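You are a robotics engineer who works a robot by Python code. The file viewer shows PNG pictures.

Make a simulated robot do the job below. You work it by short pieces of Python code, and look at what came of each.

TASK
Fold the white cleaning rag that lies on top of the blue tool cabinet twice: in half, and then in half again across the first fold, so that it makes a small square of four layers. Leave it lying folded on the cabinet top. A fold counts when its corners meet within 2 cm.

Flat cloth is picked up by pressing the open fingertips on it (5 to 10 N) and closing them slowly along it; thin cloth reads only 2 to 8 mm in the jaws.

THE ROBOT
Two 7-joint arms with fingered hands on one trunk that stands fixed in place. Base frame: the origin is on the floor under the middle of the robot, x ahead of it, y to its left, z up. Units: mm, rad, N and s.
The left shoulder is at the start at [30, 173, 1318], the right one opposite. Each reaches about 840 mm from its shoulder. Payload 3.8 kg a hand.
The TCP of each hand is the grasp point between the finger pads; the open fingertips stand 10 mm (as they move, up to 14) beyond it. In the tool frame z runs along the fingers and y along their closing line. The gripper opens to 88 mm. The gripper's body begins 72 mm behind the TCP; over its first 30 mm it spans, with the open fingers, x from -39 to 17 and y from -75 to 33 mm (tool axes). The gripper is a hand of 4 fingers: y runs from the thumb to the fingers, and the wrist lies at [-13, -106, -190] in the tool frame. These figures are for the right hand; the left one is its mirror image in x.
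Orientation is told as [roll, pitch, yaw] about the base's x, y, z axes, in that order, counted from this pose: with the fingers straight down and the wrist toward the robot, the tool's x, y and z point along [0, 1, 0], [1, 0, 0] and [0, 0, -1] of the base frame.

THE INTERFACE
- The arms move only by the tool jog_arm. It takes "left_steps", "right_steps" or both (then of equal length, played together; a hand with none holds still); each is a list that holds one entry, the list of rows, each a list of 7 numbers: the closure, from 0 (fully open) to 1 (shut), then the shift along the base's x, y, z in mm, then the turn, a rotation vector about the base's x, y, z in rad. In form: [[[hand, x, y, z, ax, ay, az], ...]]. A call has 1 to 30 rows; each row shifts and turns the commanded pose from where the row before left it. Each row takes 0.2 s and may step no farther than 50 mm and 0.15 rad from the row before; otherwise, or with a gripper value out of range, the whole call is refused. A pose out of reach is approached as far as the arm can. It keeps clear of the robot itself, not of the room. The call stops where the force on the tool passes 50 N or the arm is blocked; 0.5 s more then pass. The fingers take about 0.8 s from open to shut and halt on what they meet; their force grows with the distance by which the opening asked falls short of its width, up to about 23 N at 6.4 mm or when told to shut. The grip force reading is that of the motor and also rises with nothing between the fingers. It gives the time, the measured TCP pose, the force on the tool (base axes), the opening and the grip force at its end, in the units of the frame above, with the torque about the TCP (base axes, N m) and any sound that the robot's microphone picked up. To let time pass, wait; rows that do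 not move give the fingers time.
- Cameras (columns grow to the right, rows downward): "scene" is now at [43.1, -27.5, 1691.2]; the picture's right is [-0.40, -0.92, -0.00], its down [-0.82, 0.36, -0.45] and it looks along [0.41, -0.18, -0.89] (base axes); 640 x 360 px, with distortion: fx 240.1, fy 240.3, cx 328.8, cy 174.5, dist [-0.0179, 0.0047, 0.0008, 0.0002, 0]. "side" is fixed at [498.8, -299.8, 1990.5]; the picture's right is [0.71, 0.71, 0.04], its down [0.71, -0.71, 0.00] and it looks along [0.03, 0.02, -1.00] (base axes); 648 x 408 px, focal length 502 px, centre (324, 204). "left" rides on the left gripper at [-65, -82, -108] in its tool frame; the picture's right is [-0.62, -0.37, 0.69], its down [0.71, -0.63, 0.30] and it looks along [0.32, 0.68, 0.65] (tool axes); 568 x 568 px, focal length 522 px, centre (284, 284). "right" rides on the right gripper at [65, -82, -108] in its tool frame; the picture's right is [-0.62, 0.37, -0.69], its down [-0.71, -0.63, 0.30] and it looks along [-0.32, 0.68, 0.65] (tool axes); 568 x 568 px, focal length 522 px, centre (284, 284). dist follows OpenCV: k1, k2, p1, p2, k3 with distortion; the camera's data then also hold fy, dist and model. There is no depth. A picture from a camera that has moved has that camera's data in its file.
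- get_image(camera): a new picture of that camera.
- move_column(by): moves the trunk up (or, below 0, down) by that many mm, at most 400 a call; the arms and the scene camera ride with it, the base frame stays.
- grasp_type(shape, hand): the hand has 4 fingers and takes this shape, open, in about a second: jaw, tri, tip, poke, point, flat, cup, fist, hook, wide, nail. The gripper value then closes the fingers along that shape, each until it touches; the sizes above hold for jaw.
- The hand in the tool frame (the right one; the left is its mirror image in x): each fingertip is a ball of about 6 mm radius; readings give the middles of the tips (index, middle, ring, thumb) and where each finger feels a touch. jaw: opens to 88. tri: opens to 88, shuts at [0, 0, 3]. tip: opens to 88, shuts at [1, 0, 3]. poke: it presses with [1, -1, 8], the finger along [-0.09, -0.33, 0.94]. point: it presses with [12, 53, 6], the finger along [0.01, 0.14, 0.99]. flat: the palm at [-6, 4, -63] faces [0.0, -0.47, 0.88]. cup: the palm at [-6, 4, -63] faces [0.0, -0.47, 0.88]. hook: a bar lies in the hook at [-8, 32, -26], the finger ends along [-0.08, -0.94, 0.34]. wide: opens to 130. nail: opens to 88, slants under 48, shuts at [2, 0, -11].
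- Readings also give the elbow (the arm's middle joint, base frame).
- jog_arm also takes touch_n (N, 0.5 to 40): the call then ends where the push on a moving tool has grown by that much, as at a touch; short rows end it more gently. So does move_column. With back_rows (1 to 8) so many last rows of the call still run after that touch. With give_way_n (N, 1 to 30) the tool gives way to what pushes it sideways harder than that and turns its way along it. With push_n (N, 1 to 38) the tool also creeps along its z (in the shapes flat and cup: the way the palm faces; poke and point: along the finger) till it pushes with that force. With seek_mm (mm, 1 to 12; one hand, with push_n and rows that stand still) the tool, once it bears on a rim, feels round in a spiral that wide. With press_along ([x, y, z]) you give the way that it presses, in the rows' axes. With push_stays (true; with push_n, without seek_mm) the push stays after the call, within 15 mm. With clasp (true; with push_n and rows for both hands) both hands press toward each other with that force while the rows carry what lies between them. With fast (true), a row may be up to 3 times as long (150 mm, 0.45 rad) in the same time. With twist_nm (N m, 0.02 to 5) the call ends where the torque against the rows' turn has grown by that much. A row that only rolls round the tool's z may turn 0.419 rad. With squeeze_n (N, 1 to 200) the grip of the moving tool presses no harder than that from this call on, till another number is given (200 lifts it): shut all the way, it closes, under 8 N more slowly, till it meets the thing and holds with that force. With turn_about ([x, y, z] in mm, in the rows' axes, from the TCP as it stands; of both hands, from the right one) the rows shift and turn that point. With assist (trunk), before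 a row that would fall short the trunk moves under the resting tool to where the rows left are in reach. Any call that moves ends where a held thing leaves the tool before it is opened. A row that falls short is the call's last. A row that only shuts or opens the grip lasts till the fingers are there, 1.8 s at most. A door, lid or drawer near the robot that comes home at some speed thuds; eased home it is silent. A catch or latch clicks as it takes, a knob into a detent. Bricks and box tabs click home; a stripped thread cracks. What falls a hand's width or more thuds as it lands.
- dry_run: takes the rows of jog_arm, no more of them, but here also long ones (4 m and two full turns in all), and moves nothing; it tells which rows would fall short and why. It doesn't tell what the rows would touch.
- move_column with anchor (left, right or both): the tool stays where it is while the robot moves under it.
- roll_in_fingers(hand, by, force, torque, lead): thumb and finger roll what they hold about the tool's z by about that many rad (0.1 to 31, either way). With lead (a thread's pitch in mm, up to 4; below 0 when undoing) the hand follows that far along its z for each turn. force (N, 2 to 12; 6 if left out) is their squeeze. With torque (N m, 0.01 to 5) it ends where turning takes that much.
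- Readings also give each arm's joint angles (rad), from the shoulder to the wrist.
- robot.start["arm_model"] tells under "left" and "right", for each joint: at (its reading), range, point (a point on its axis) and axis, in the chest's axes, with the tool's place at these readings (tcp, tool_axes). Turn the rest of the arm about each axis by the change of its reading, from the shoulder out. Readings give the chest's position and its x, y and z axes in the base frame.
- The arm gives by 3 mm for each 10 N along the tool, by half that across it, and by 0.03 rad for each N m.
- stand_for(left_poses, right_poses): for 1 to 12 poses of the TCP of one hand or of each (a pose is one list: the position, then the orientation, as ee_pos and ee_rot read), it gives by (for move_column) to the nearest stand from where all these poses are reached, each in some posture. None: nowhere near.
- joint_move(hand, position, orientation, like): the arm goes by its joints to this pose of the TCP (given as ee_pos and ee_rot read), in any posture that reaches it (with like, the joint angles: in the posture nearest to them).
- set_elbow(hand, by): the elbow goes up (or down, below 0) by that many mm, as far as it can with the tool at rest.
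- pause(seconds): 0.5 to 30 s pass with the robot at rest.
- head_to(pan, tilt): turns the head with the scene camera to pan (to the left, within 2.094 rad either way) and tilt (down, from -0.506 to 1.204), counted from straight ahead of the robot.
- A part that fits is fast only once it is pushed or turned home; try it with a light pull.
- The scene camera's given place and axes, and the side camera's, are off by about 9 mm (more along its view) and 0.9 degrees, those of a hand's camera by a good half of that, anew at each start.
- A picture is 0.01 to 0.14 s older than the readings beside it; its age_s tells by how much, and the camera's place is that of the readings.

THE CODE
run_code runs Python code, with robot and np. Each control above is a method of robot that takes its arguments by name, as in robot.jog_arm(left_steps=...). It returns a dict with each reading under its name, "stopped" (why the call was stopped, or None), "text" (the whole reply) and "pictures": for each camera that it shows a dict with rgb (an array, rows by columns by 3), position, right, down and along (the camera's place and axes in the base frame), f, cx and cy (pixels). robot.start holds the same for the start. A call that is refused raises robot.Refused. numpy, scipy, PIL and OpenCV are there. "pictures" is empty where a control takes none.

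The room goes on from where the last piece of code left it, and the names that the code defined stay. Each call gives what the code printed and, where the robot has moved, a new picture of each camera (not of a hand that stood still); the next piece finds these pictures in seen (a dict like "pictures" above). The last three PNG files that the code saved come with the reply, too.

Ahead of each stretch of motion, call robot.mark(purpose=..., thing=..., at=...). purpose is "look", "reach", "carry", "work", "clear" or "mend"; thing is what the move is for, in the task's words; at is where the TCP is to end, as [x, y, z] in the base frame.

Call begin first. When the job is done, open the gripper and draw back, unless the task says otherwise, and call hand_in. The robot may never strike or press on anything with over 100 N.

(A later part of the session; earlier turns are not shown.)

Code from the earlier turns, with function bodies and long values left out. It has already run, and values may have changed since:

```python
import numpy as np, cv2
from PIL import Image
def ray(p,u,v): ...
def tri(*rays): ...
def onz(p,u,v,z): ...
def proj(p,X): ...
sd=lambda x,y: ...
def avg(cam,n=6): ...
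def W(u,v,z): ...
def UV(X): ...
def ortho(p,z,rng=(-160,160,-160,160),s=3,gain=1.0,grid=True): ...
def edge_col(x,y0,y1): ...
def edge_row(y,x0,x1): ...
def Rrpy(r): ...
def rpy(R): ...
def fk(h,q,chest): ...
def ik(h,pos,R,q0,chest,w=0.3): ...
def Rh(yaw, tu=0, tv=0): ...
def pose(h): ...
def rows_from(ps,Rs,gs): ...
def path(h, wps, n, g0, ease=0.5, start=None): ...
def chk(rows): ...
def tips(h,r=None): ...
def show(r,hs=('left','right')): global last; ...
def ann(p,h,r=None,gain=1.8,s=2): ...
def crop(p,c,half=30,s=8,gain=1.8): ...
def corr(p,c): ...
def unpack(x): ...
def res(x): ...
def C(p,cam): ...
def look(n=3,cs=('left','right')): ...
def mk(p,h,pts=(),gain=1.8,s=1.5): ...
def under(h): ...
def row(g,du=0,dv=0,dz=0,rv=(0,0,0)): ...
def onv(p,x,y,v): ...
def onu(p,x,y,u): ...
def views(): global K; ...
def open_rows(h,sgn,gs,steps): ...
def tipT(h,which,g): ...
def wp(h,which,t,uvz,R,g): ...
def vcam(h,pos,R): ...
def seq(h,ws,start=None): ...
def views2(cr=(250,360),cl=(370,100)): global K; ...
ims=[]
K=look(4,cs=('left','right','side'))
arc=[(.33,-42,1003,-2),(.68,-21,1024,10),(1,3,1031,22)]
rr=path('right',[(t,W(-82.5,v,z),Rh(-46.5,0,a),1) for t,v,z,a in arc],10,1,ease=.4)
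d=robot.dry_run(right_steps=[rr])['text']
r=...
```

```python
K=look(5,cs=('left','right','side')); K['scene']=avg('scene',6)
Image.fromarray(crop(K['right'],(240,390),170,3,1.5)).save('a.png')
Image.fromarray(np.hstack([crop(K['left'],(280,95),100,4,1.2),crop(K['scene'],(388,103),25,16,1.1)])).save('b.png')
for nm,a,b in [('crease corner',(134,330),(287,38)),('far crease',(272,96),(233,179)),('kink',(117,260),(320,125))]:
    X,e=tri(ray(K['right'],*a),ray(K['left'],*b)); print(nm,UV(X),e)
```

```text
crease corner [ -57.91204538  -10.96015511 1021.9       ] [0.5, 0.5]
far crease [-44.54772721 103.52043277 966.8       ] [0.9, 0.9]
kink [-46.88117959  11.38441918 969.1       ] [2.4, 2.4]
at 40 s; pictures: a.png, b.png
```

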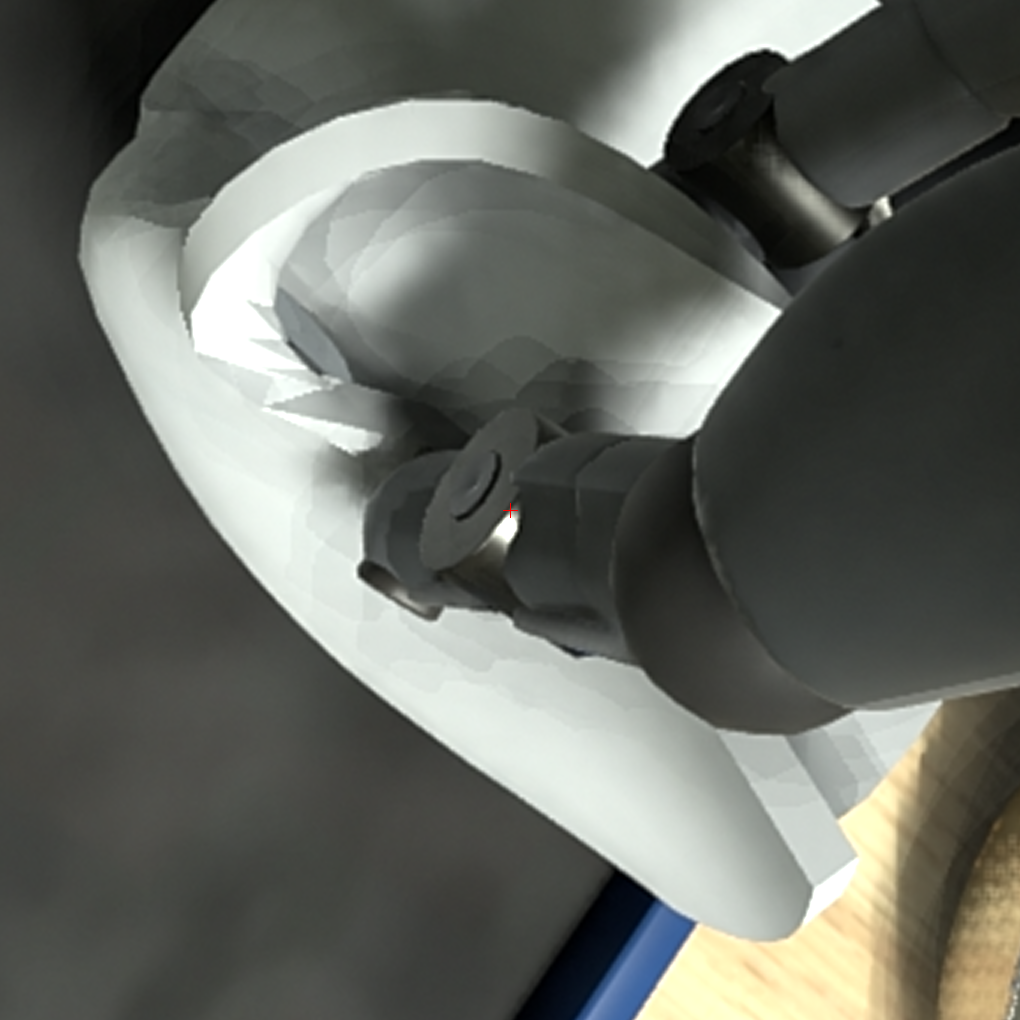

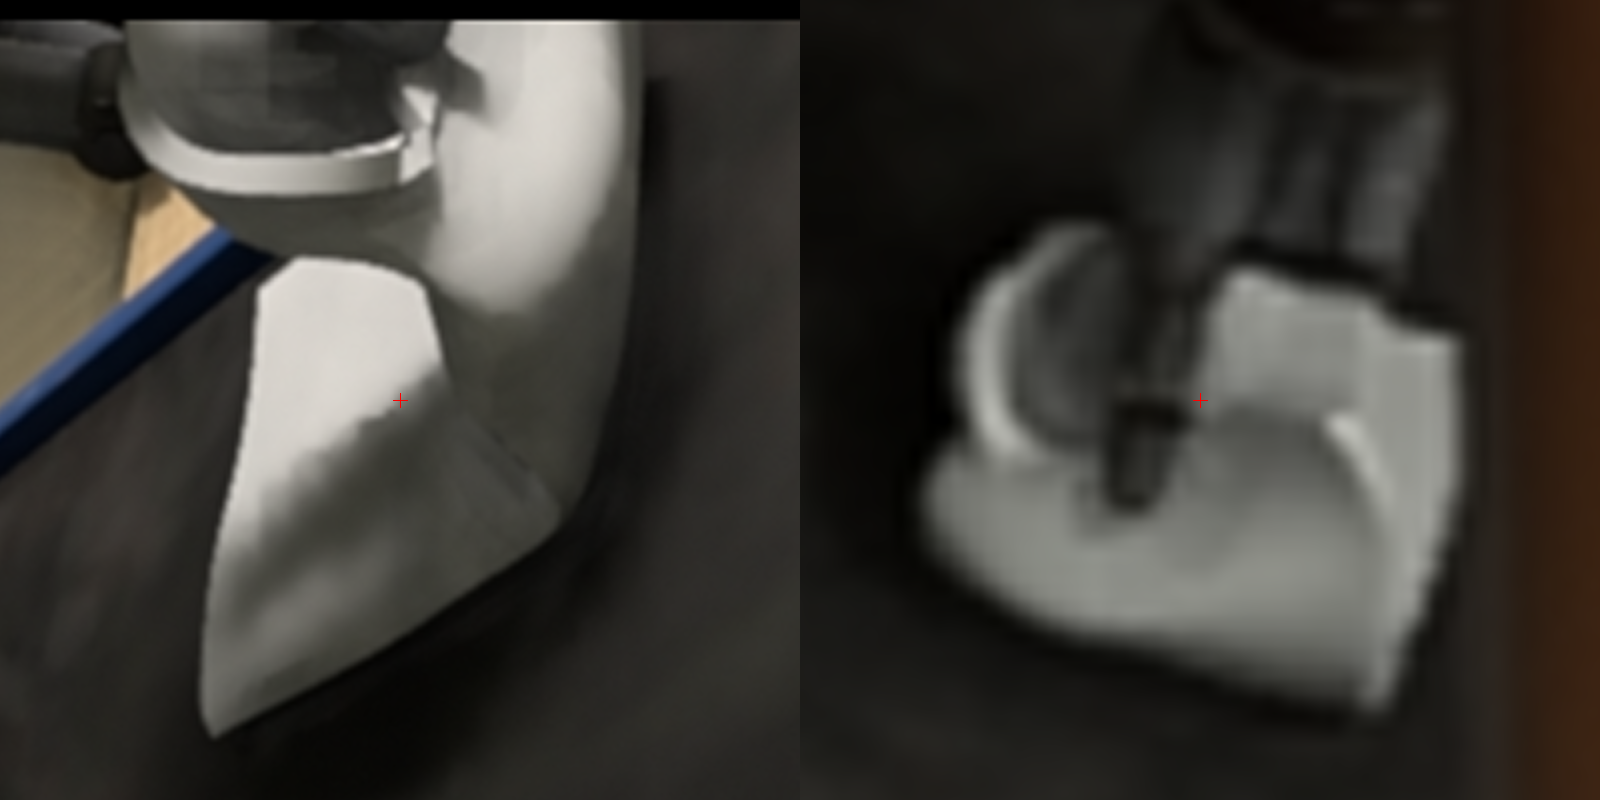

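```python
robot.mark(purpose='work',thing='white cleaning rag',at=[float(x) for x in W(-91,60,991)])
arc=[(.4,-87,28,1019,34),(.75,-90,50,1003,44),(1,-91,60,992,49)]
rr=path('right',[(t,W(u,v,z),Rh(-45.5,0,a),1) for t,u,v,z,a in arc],9,1,ease=.4)
print(chk(rr))
d=robot.dry_run(right_steps=[rr])['text']; print(d)
def views3(cr=(240,340),cl=(260,120),g=1.5):
    global K
    K=look(5,cs=('left','right','side')); K['scene']=avg('scene',6)
    Image.fromarray(mk(K['right'],None,gain=g,s=1.8)).save('a.png')
    Image.fromarray(np.hstack([crop(K['left'],cl,100,4,1.3),crop(K['scene'],(388,98),25,16,1.2)])).save('b.png')
    Image.fromarray(ortho(K['side'],972,rng=(-170,10,-40,160),s=4,gain=1.2)).save('c.png')
if d.startswith('every row'):
    r=robot.jog_arm(right_steps=[rr],touch_n=6); show(r,('right',)); print(r['right_fingertips']); views3()
```

```text
(np.float64(11.0), np.float64(0.068))
every row is in reach
right fingertips at the last pose, as now bent (base frame): [[478.0, -423.0, 988.0], [468.0, -435.0, 990.0], [458.0, -443.0, 995.0], [469.0, -420.0, 1000.0]]
t 43.4 stopped None
right uvz [-90.9  60.7 993.5] rot [ -0.7  49.1 -45.5] F [-0.3, -0.9, 0.2] w 0.3 gf 23.0 q [0.264, 1.049, -0.686, 0.967, 0.342, 1.26, 0.054] elb [-128. -141. 1313.]
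   tips [[-85.5, 59.9, 988.8], [-99.6, 60.5, 992.5], [-114.4, 59.5, 995.3], [-90.9, 49.4, 1000.8]]
[[5.5, 3.0, 3.6], [-8.7, 0.7, 0.8], [-23.5, -2.0, -0.2], [0.0, -12.9, 3.8]]
at 43 s; pictures: scene, right, side, a.png, b.png, c.png
```

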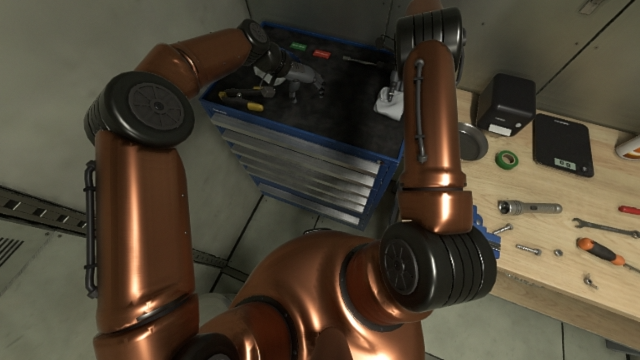

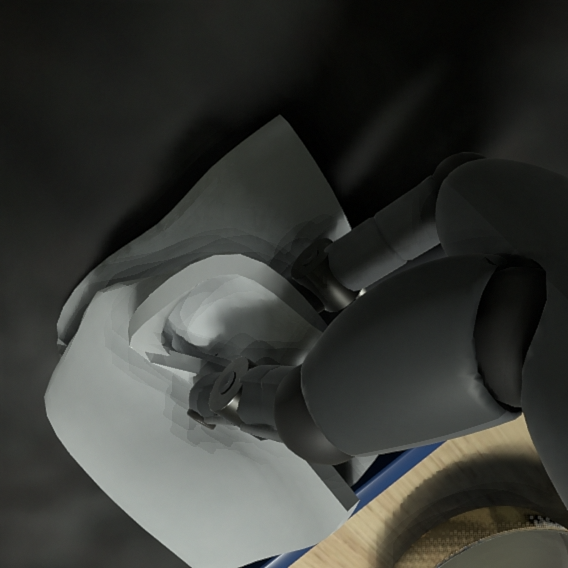

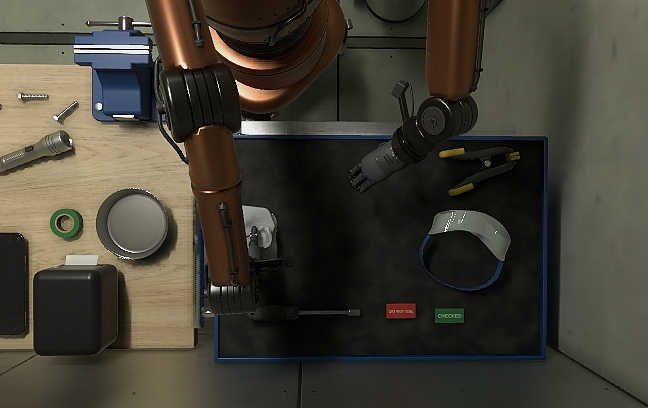

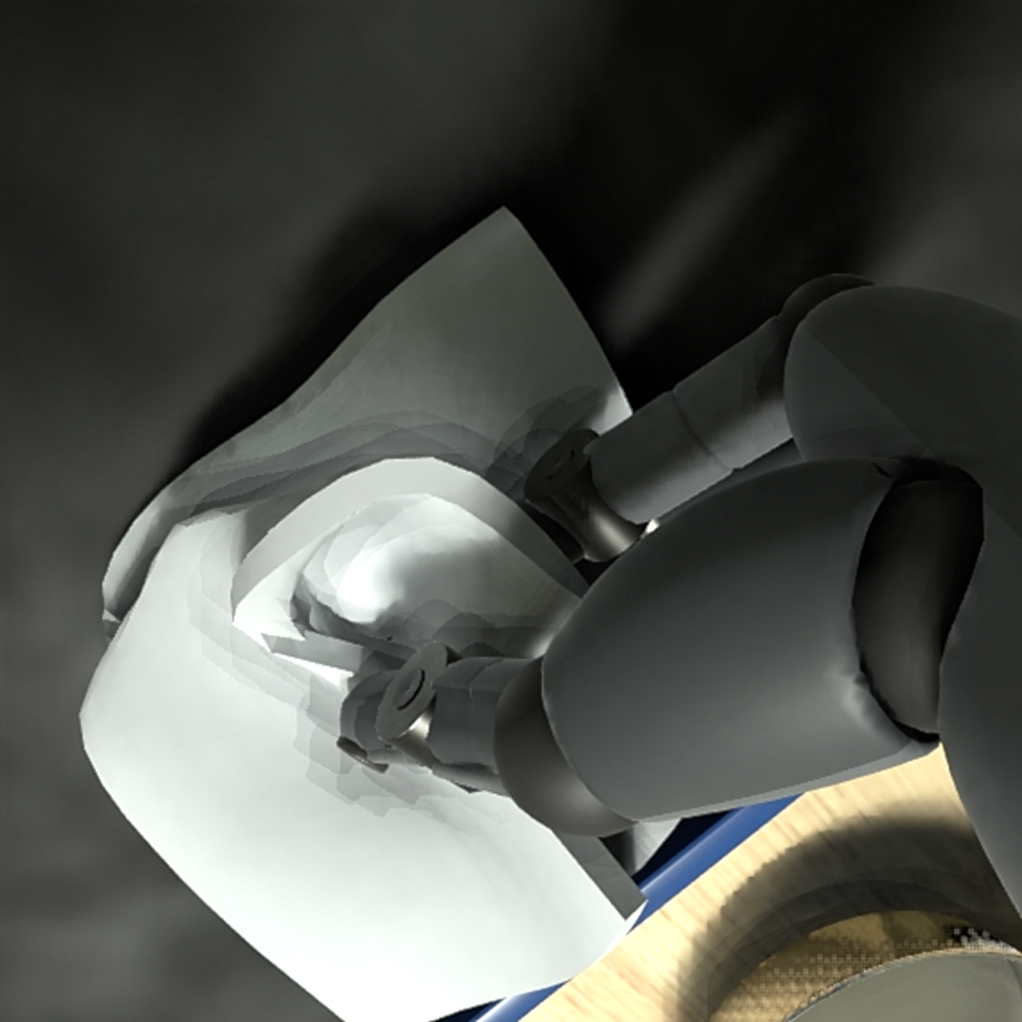

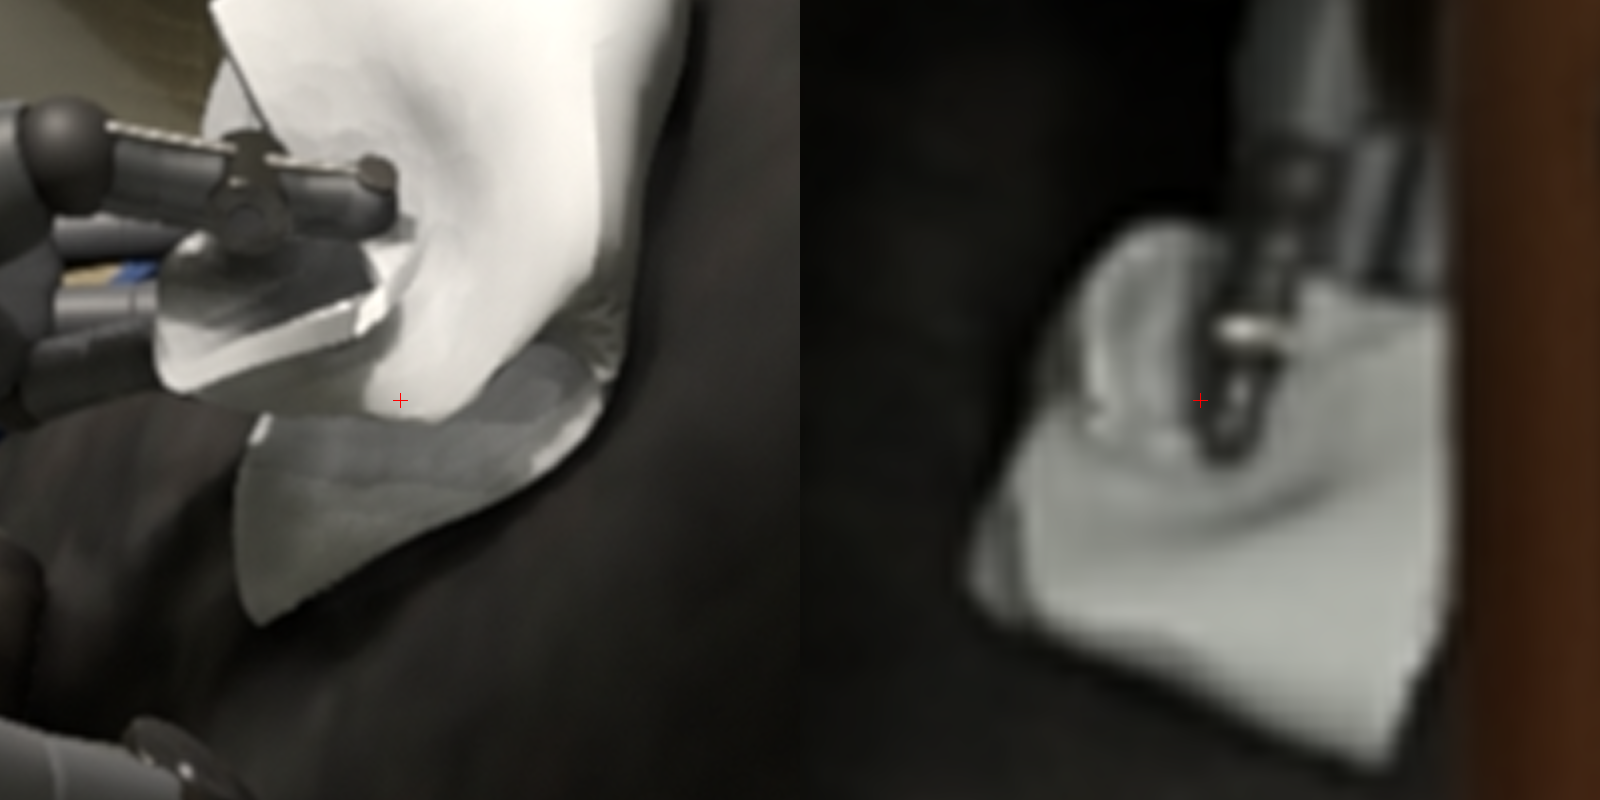

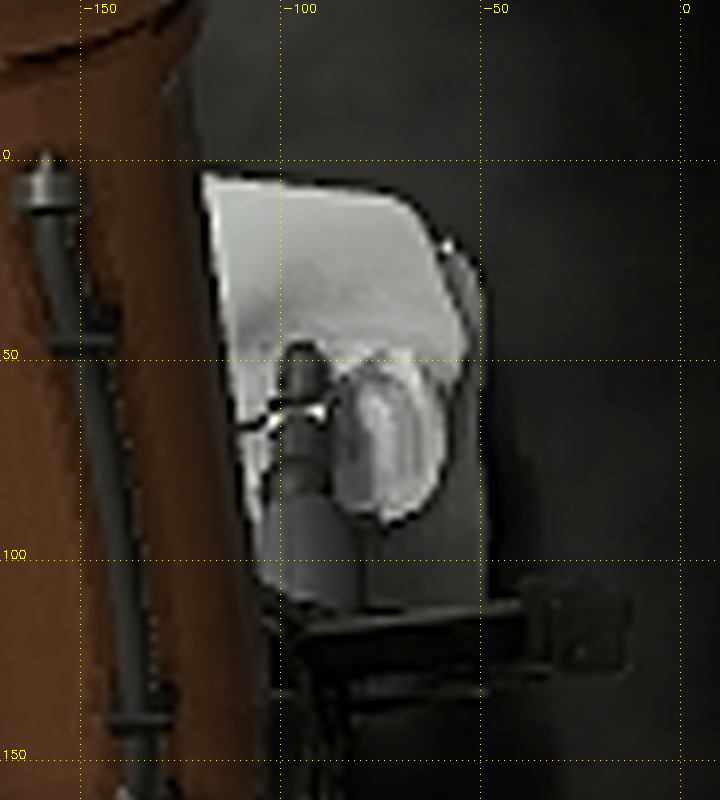

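```python
robot.mark(purpose='clear',thing='white cleaning rag',at=[float(x) for x in W(-91,68,999)])
rr=path('right',[wp('right','index',.35,(-86,65,987),Rh(-45.5,0,43),.88),wp('right','index',1,(-86,82,986.5),Rh(-45.5,0,32),.70)],6,1,ease=0)
for x,g in zip(rr,[.95,.9,.85,.8,.75,.70]): x[0]=g
print(chk(rr),np.round(rr,2))
r=robot.jog_arm(right_steps=[rr]); show(r,('right',)); views3()
```

```text
(np.float64(3.8), np.float64(0.051)) [[ 0.95 -0.92  0.95  1.99 -0.04 -0.04 -0.  ]
 [ 0.9  -0.28  0.29  1.51 -0.04 -0.04 -0.  ]
 [ 0.85  0.36 -0.35  1.02 -0.03 -0.03 -0.  ]
 [ 0.8   1.2  -1.17  0.89 -0.03 -0.03  0.  ]
 [ 0.75  1.97 -1.93  0.64 -0.03 -0.03 -0.  ]
 [ 0.7   2.66 -2.63  0.26 -0.03 -0.03  0.  ]]
t 44.9 stopped None
right uvz [-91.5  67.6 998.5] rot [ -0.6  31.9 -45.9] F [0.0, 0.3, 0.1] w 27.6 gf 0.1 q [0.093, 0.876, -0.747, 1.361, 0.319, 0.789, 0.042] elb [-120. -173. 1376.]
   tips [[-86.9, 82.0, 986.0], [-100.9, 81.8, 986.1], [-114.5, 83.6, 989.0], [-91.7, 49.5, 1007.7]]
at 45 s; pictures: scene, right, side, a.png, b.png, c.png
```

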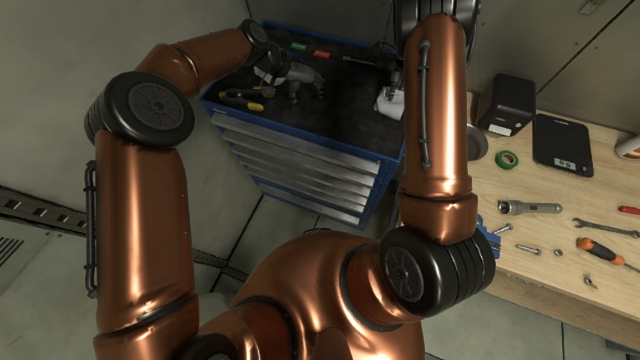

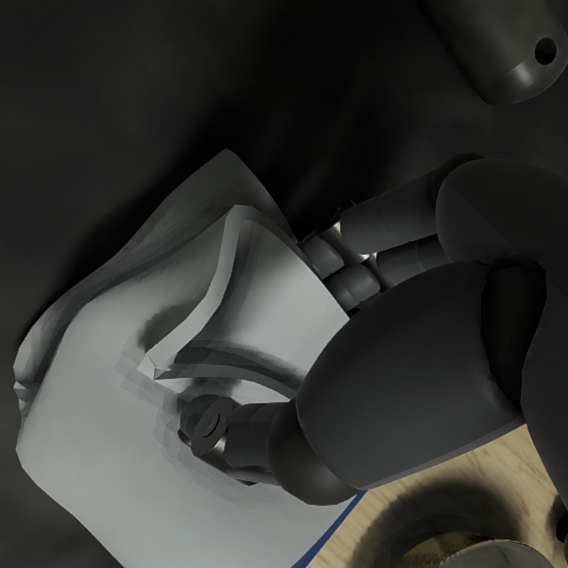

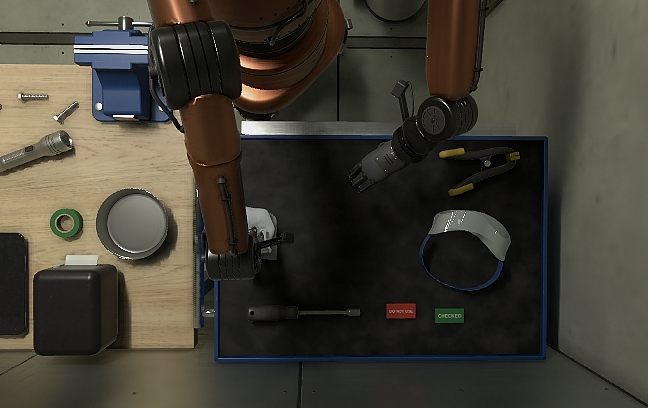

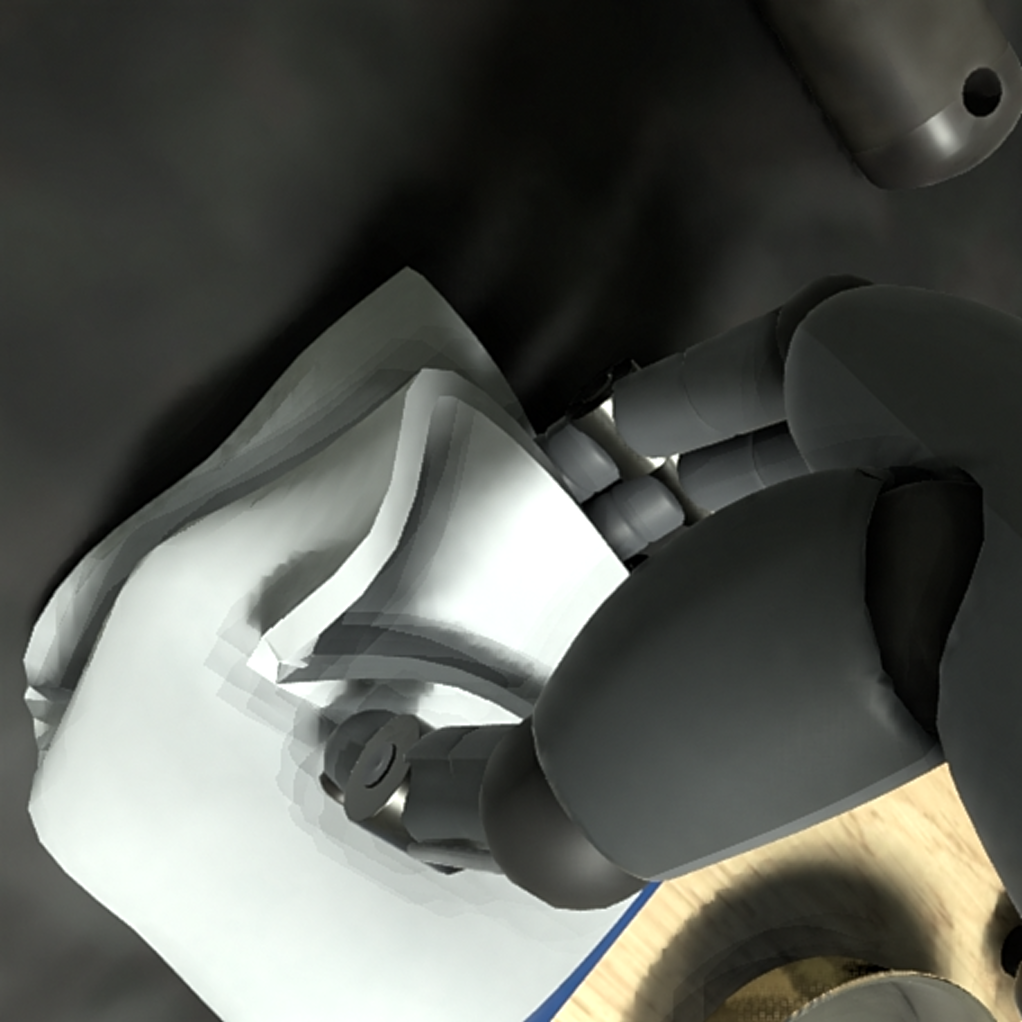

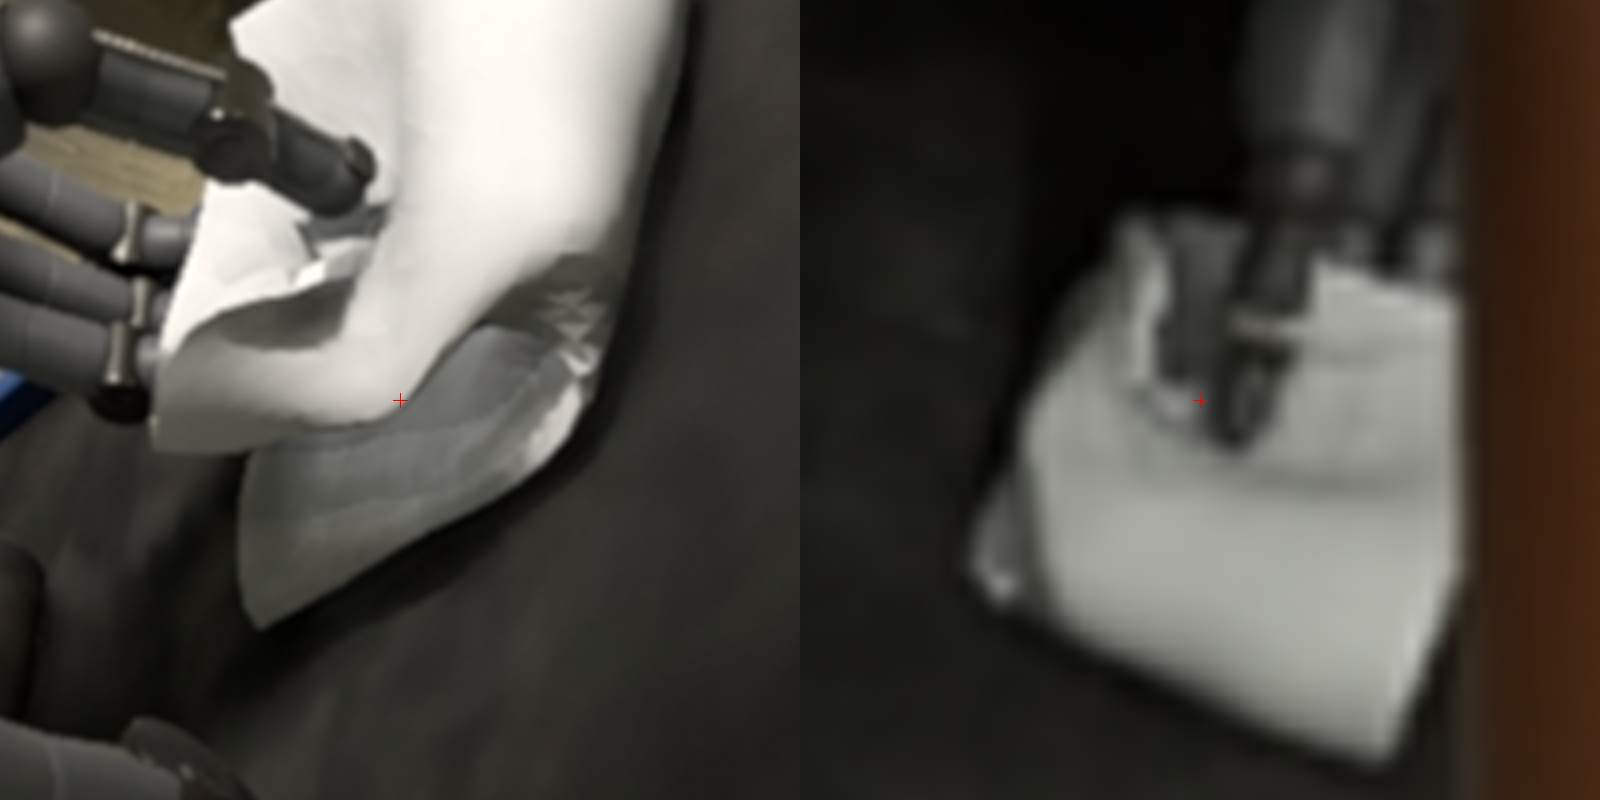

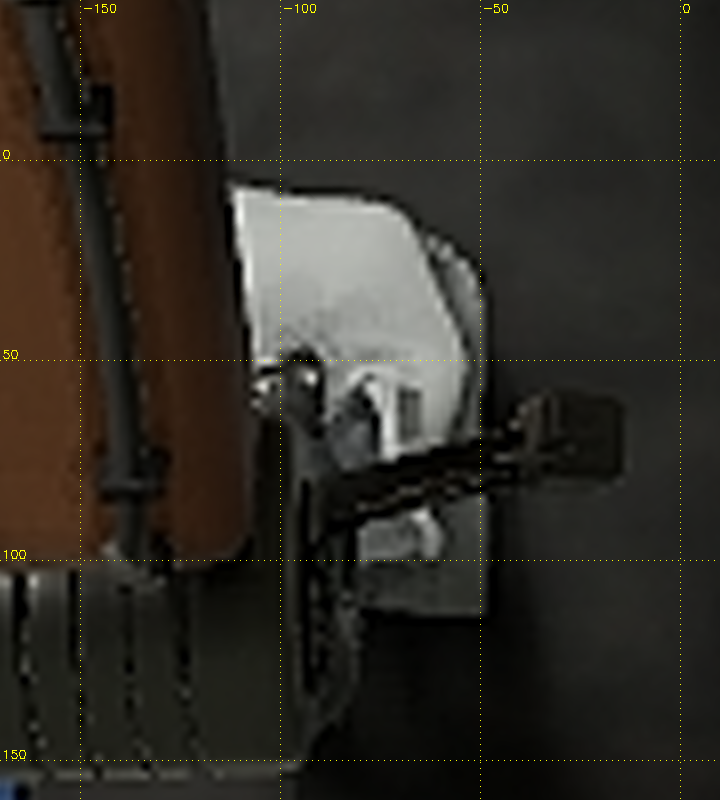

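```python
Image.fromarray(crop(K['left'],(250,75),75,7,1.2)).save('a.png')
Image.fromarray(crop(K['right'],(190,330),130,4,1.4)).save('b.png')
for nm,a,b in [('crease corner',(150,368),(235,89)),('inner pt',(236,206),(198.5,131)),('far crease',(226,149),(225,177)),('shoulder',(80,310),(262,121)),('loop',(17,450),(312,75)),('kink',(17,385),(308,112))]:
    X,e=tri(ray(K['right'],*a),ray(K['left'],*b)); print(nm,UV(X).round(0),e)
```

```text
crease corner [ -73.   54. 1008.] [1.4, 1.4]
inner pt [ -61.   95. 1007.] [0.7, 0.7]
far crease [-52. 116. 966.] [1.2, 1.2]
shoulder [-57.  50. 987.] [0.3, 0.3]
loop [-74.  12. 980.] [1.6, 1.6]
kink [-61.  24. 970.] [0.8, 0.8]
at 45 s; pictures: a.png, b.png
```

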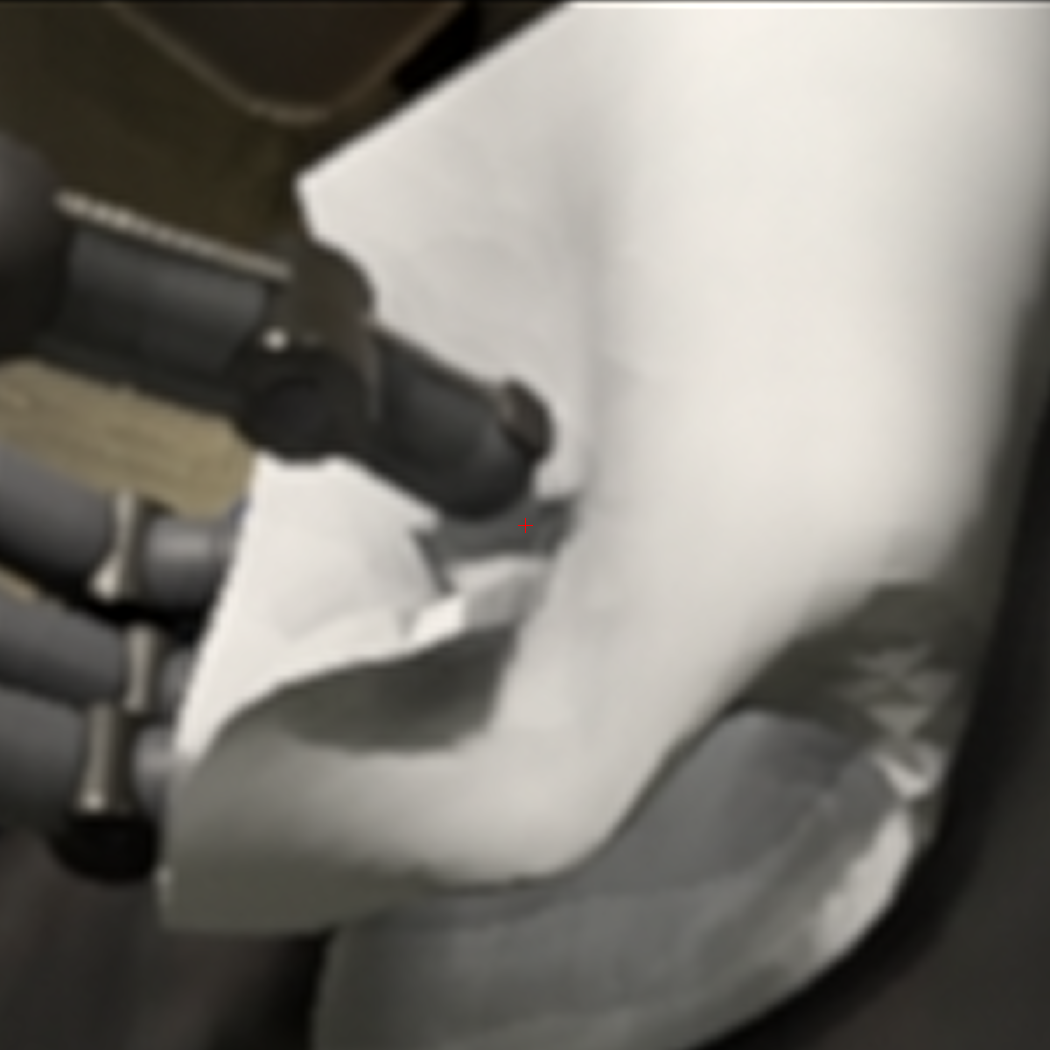

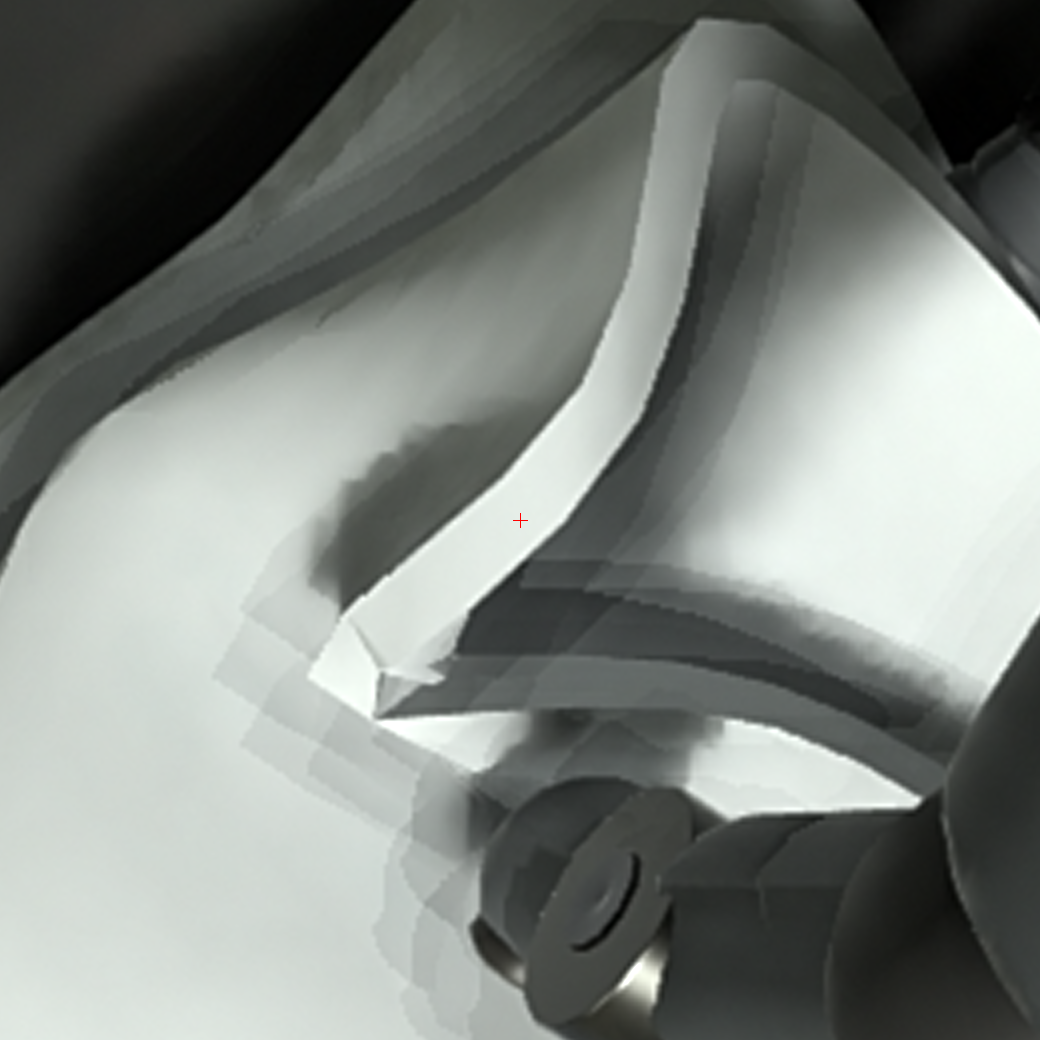

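```python
def tf(t,u,th,fi,yaw=-45.5):
    # pose from thumb (v,z) and index (v,z)
    s=np.hypot(fi[0]-th[0],fi[1]-th[1]); g=1-(s-12.3)/88
    a=np.degrees(np.arctan2(th[1]-fi[1]-1.2,fi[0]-th[0]))
    return wp('right','thumb',t,(u,)+tuple(th),Rh(yaw,0,a),g)
robot.mark(purpose='work',thing='white cleaning rag',at=[float(x) for x in W(-90,102,993)])
w_=[tf(.5,-90,(63,1001),(106,985)),tf(1,-89,(78,995),(133,985))]
rr=path('right',w_,7,.70,ease=.2); print(np.round(rr,2))
r=robot.jog_arm(right_steps=[rr]); show(r,('right',)); views3(cl=(240,120))
```

```text
[[ 0.68  3.26 -2.76 -0.64 -0.04 -0.04  0.  ]
 [ 0.66  3.84 -3.31 -0.75 -0.04 -0.05  0.  ]
 [ 0.63  4.31 -3.77 -0.85 -0.05 -0.05  0.  ]
 [ 0.6   4.57 -4.05 -0.9  -0.04 -0.05  0.  ]
 [ 0.57  4.59 -4.15 -0.9  -0.04 -0.04  0.  ]
 [ 0.53  4.35 -3.99 -0.86 -0.03 -0.03 -0.  ]
 [ 0.5   3.9  -3.62 -0.77 -0.03 -0.03  0.  ]]
t 46.8 stopped None
right uvz [-87.6 106.4 993.9] rot [  0.    9.3 -45.7] F [-0.3, -0.7, 0.8] w 43.1 gf 0.1 q [0.007, 0.826, -0.763, 1.599, 0.337, 0.234, 0.033] elb [-113. -188. 1396.]
   tips [[-83.0, 133.1, 987.0], [-96.9, 133.5, 986.7], [-110.8, 134.4, 989.3], [-87.2, 78.2, 995.9]]
at 47 s; pictures: scene, right, side, a.png, b.png, c.png
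```

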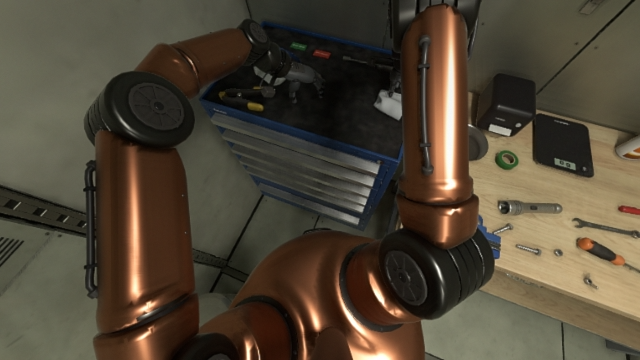

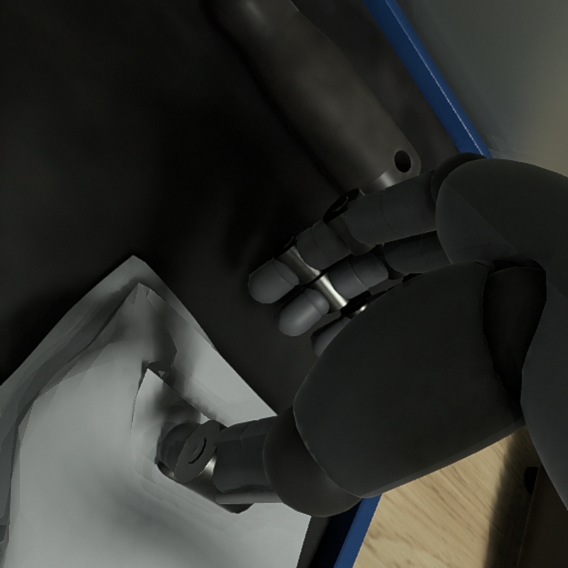

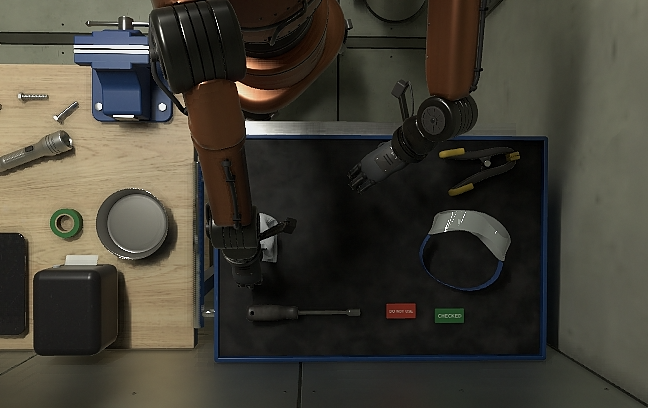

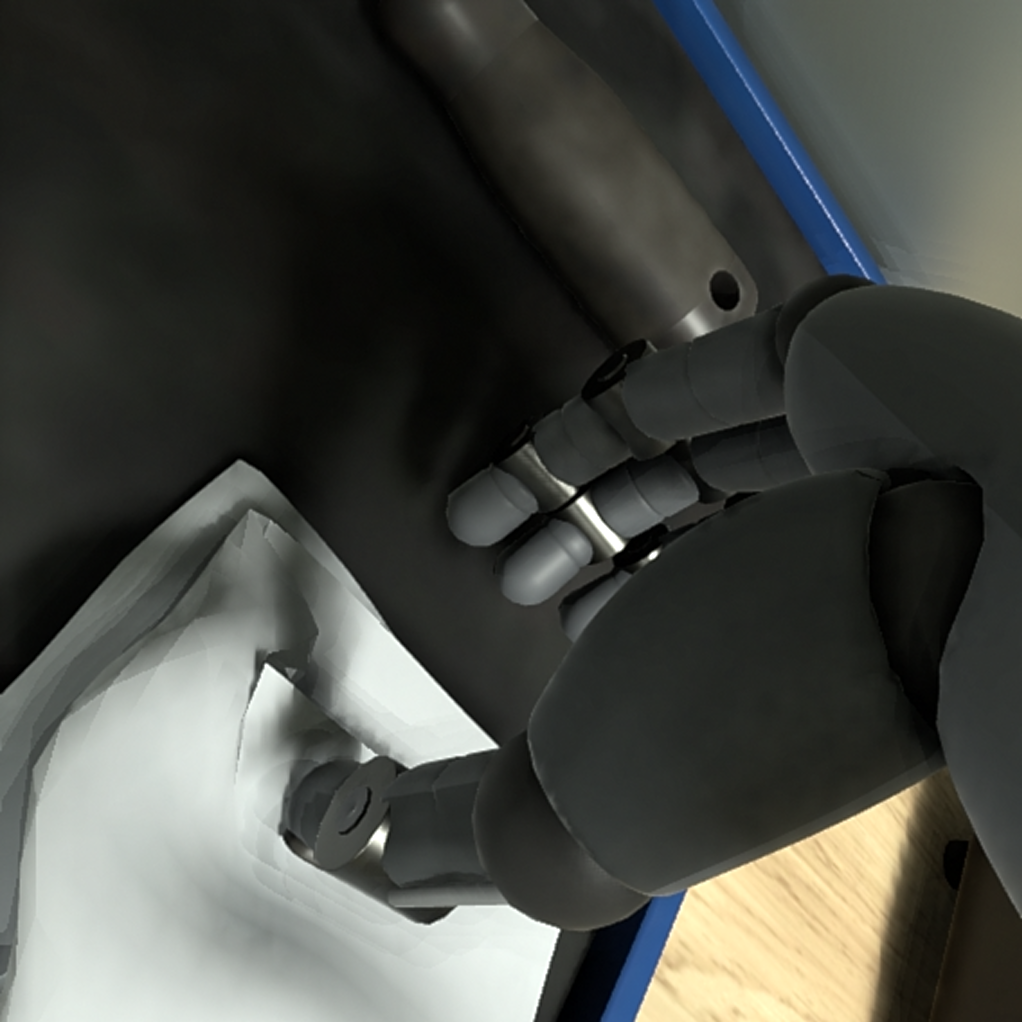

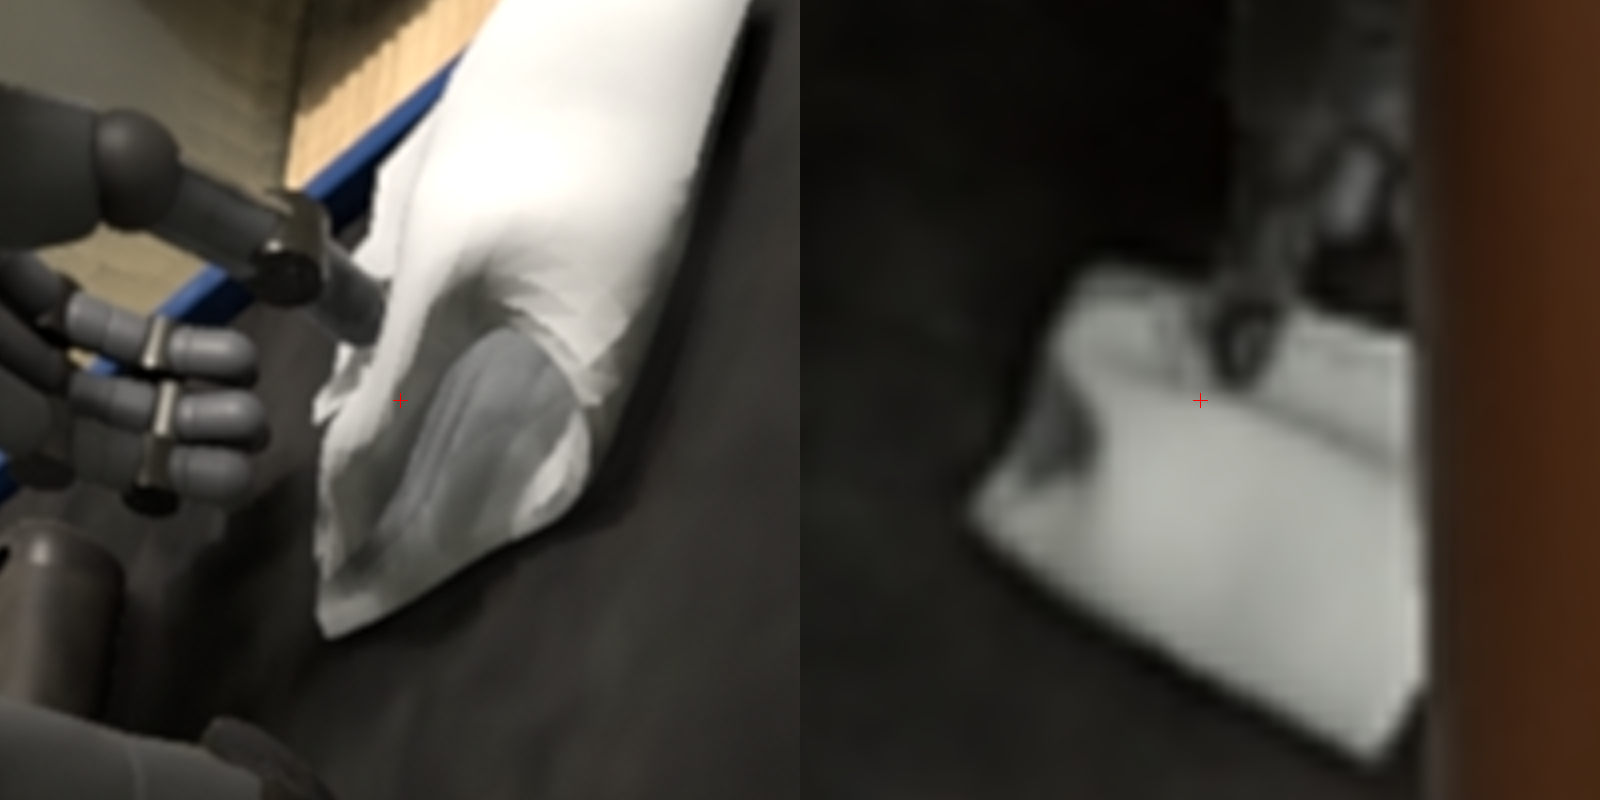

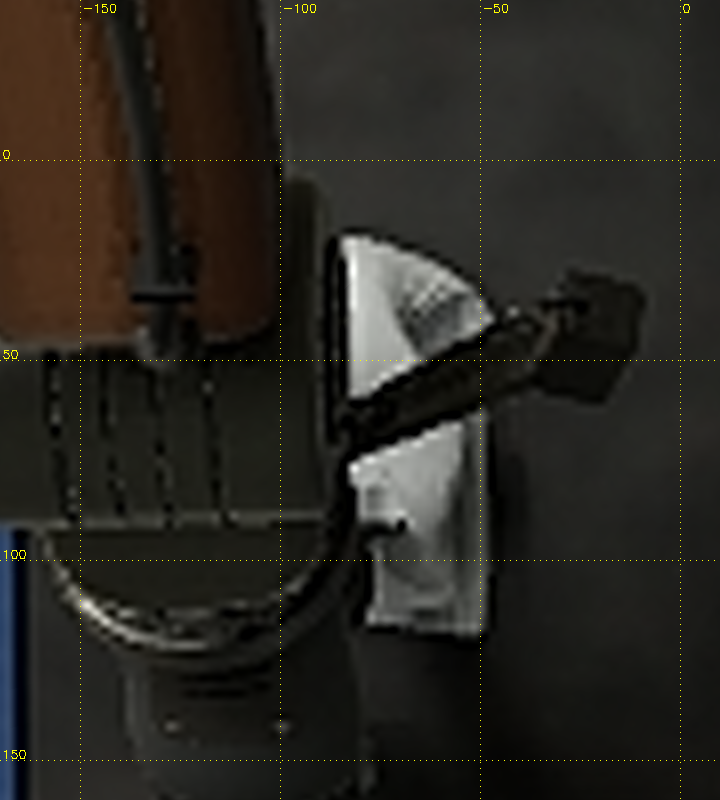

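```python
Image.fromarray(crop(K['right'],(170,400),170,3,1.3)).save('a.png')
Image.fromarray(crop(K['left'],(255,95),100,5,1.15)).save('b.png')
Image.fromarray(np.hstack([ortho(K['right'],978,rng=(-170,-20,0,140),s=5,gain=1.2),ortho(K['scene'],978,rng=(-170,-20,0,140),s=5,gain=1.2)]) if 'dist' in K['scene'] else None).save('c.png')
for nm,a,b in [('tip',(148,369),(219,122)),('inner pt',(139,285),(220,158)),('far crease',(134,256),(222,179))]:
    X,e=tri(ray(K['right'],*a),ray(K['left'],*b)); print(nm,UV(X).round(0),e)
```

```text
tip [-69.  88. 996.] [0.8, 0.8]
inner pt [-58. 110. 978.] [1.1, 1.1]
far crease [-52. 122. 965.] [0.3, 0.3]
at 47 s; pictures: a.png, b.png, c.png
```

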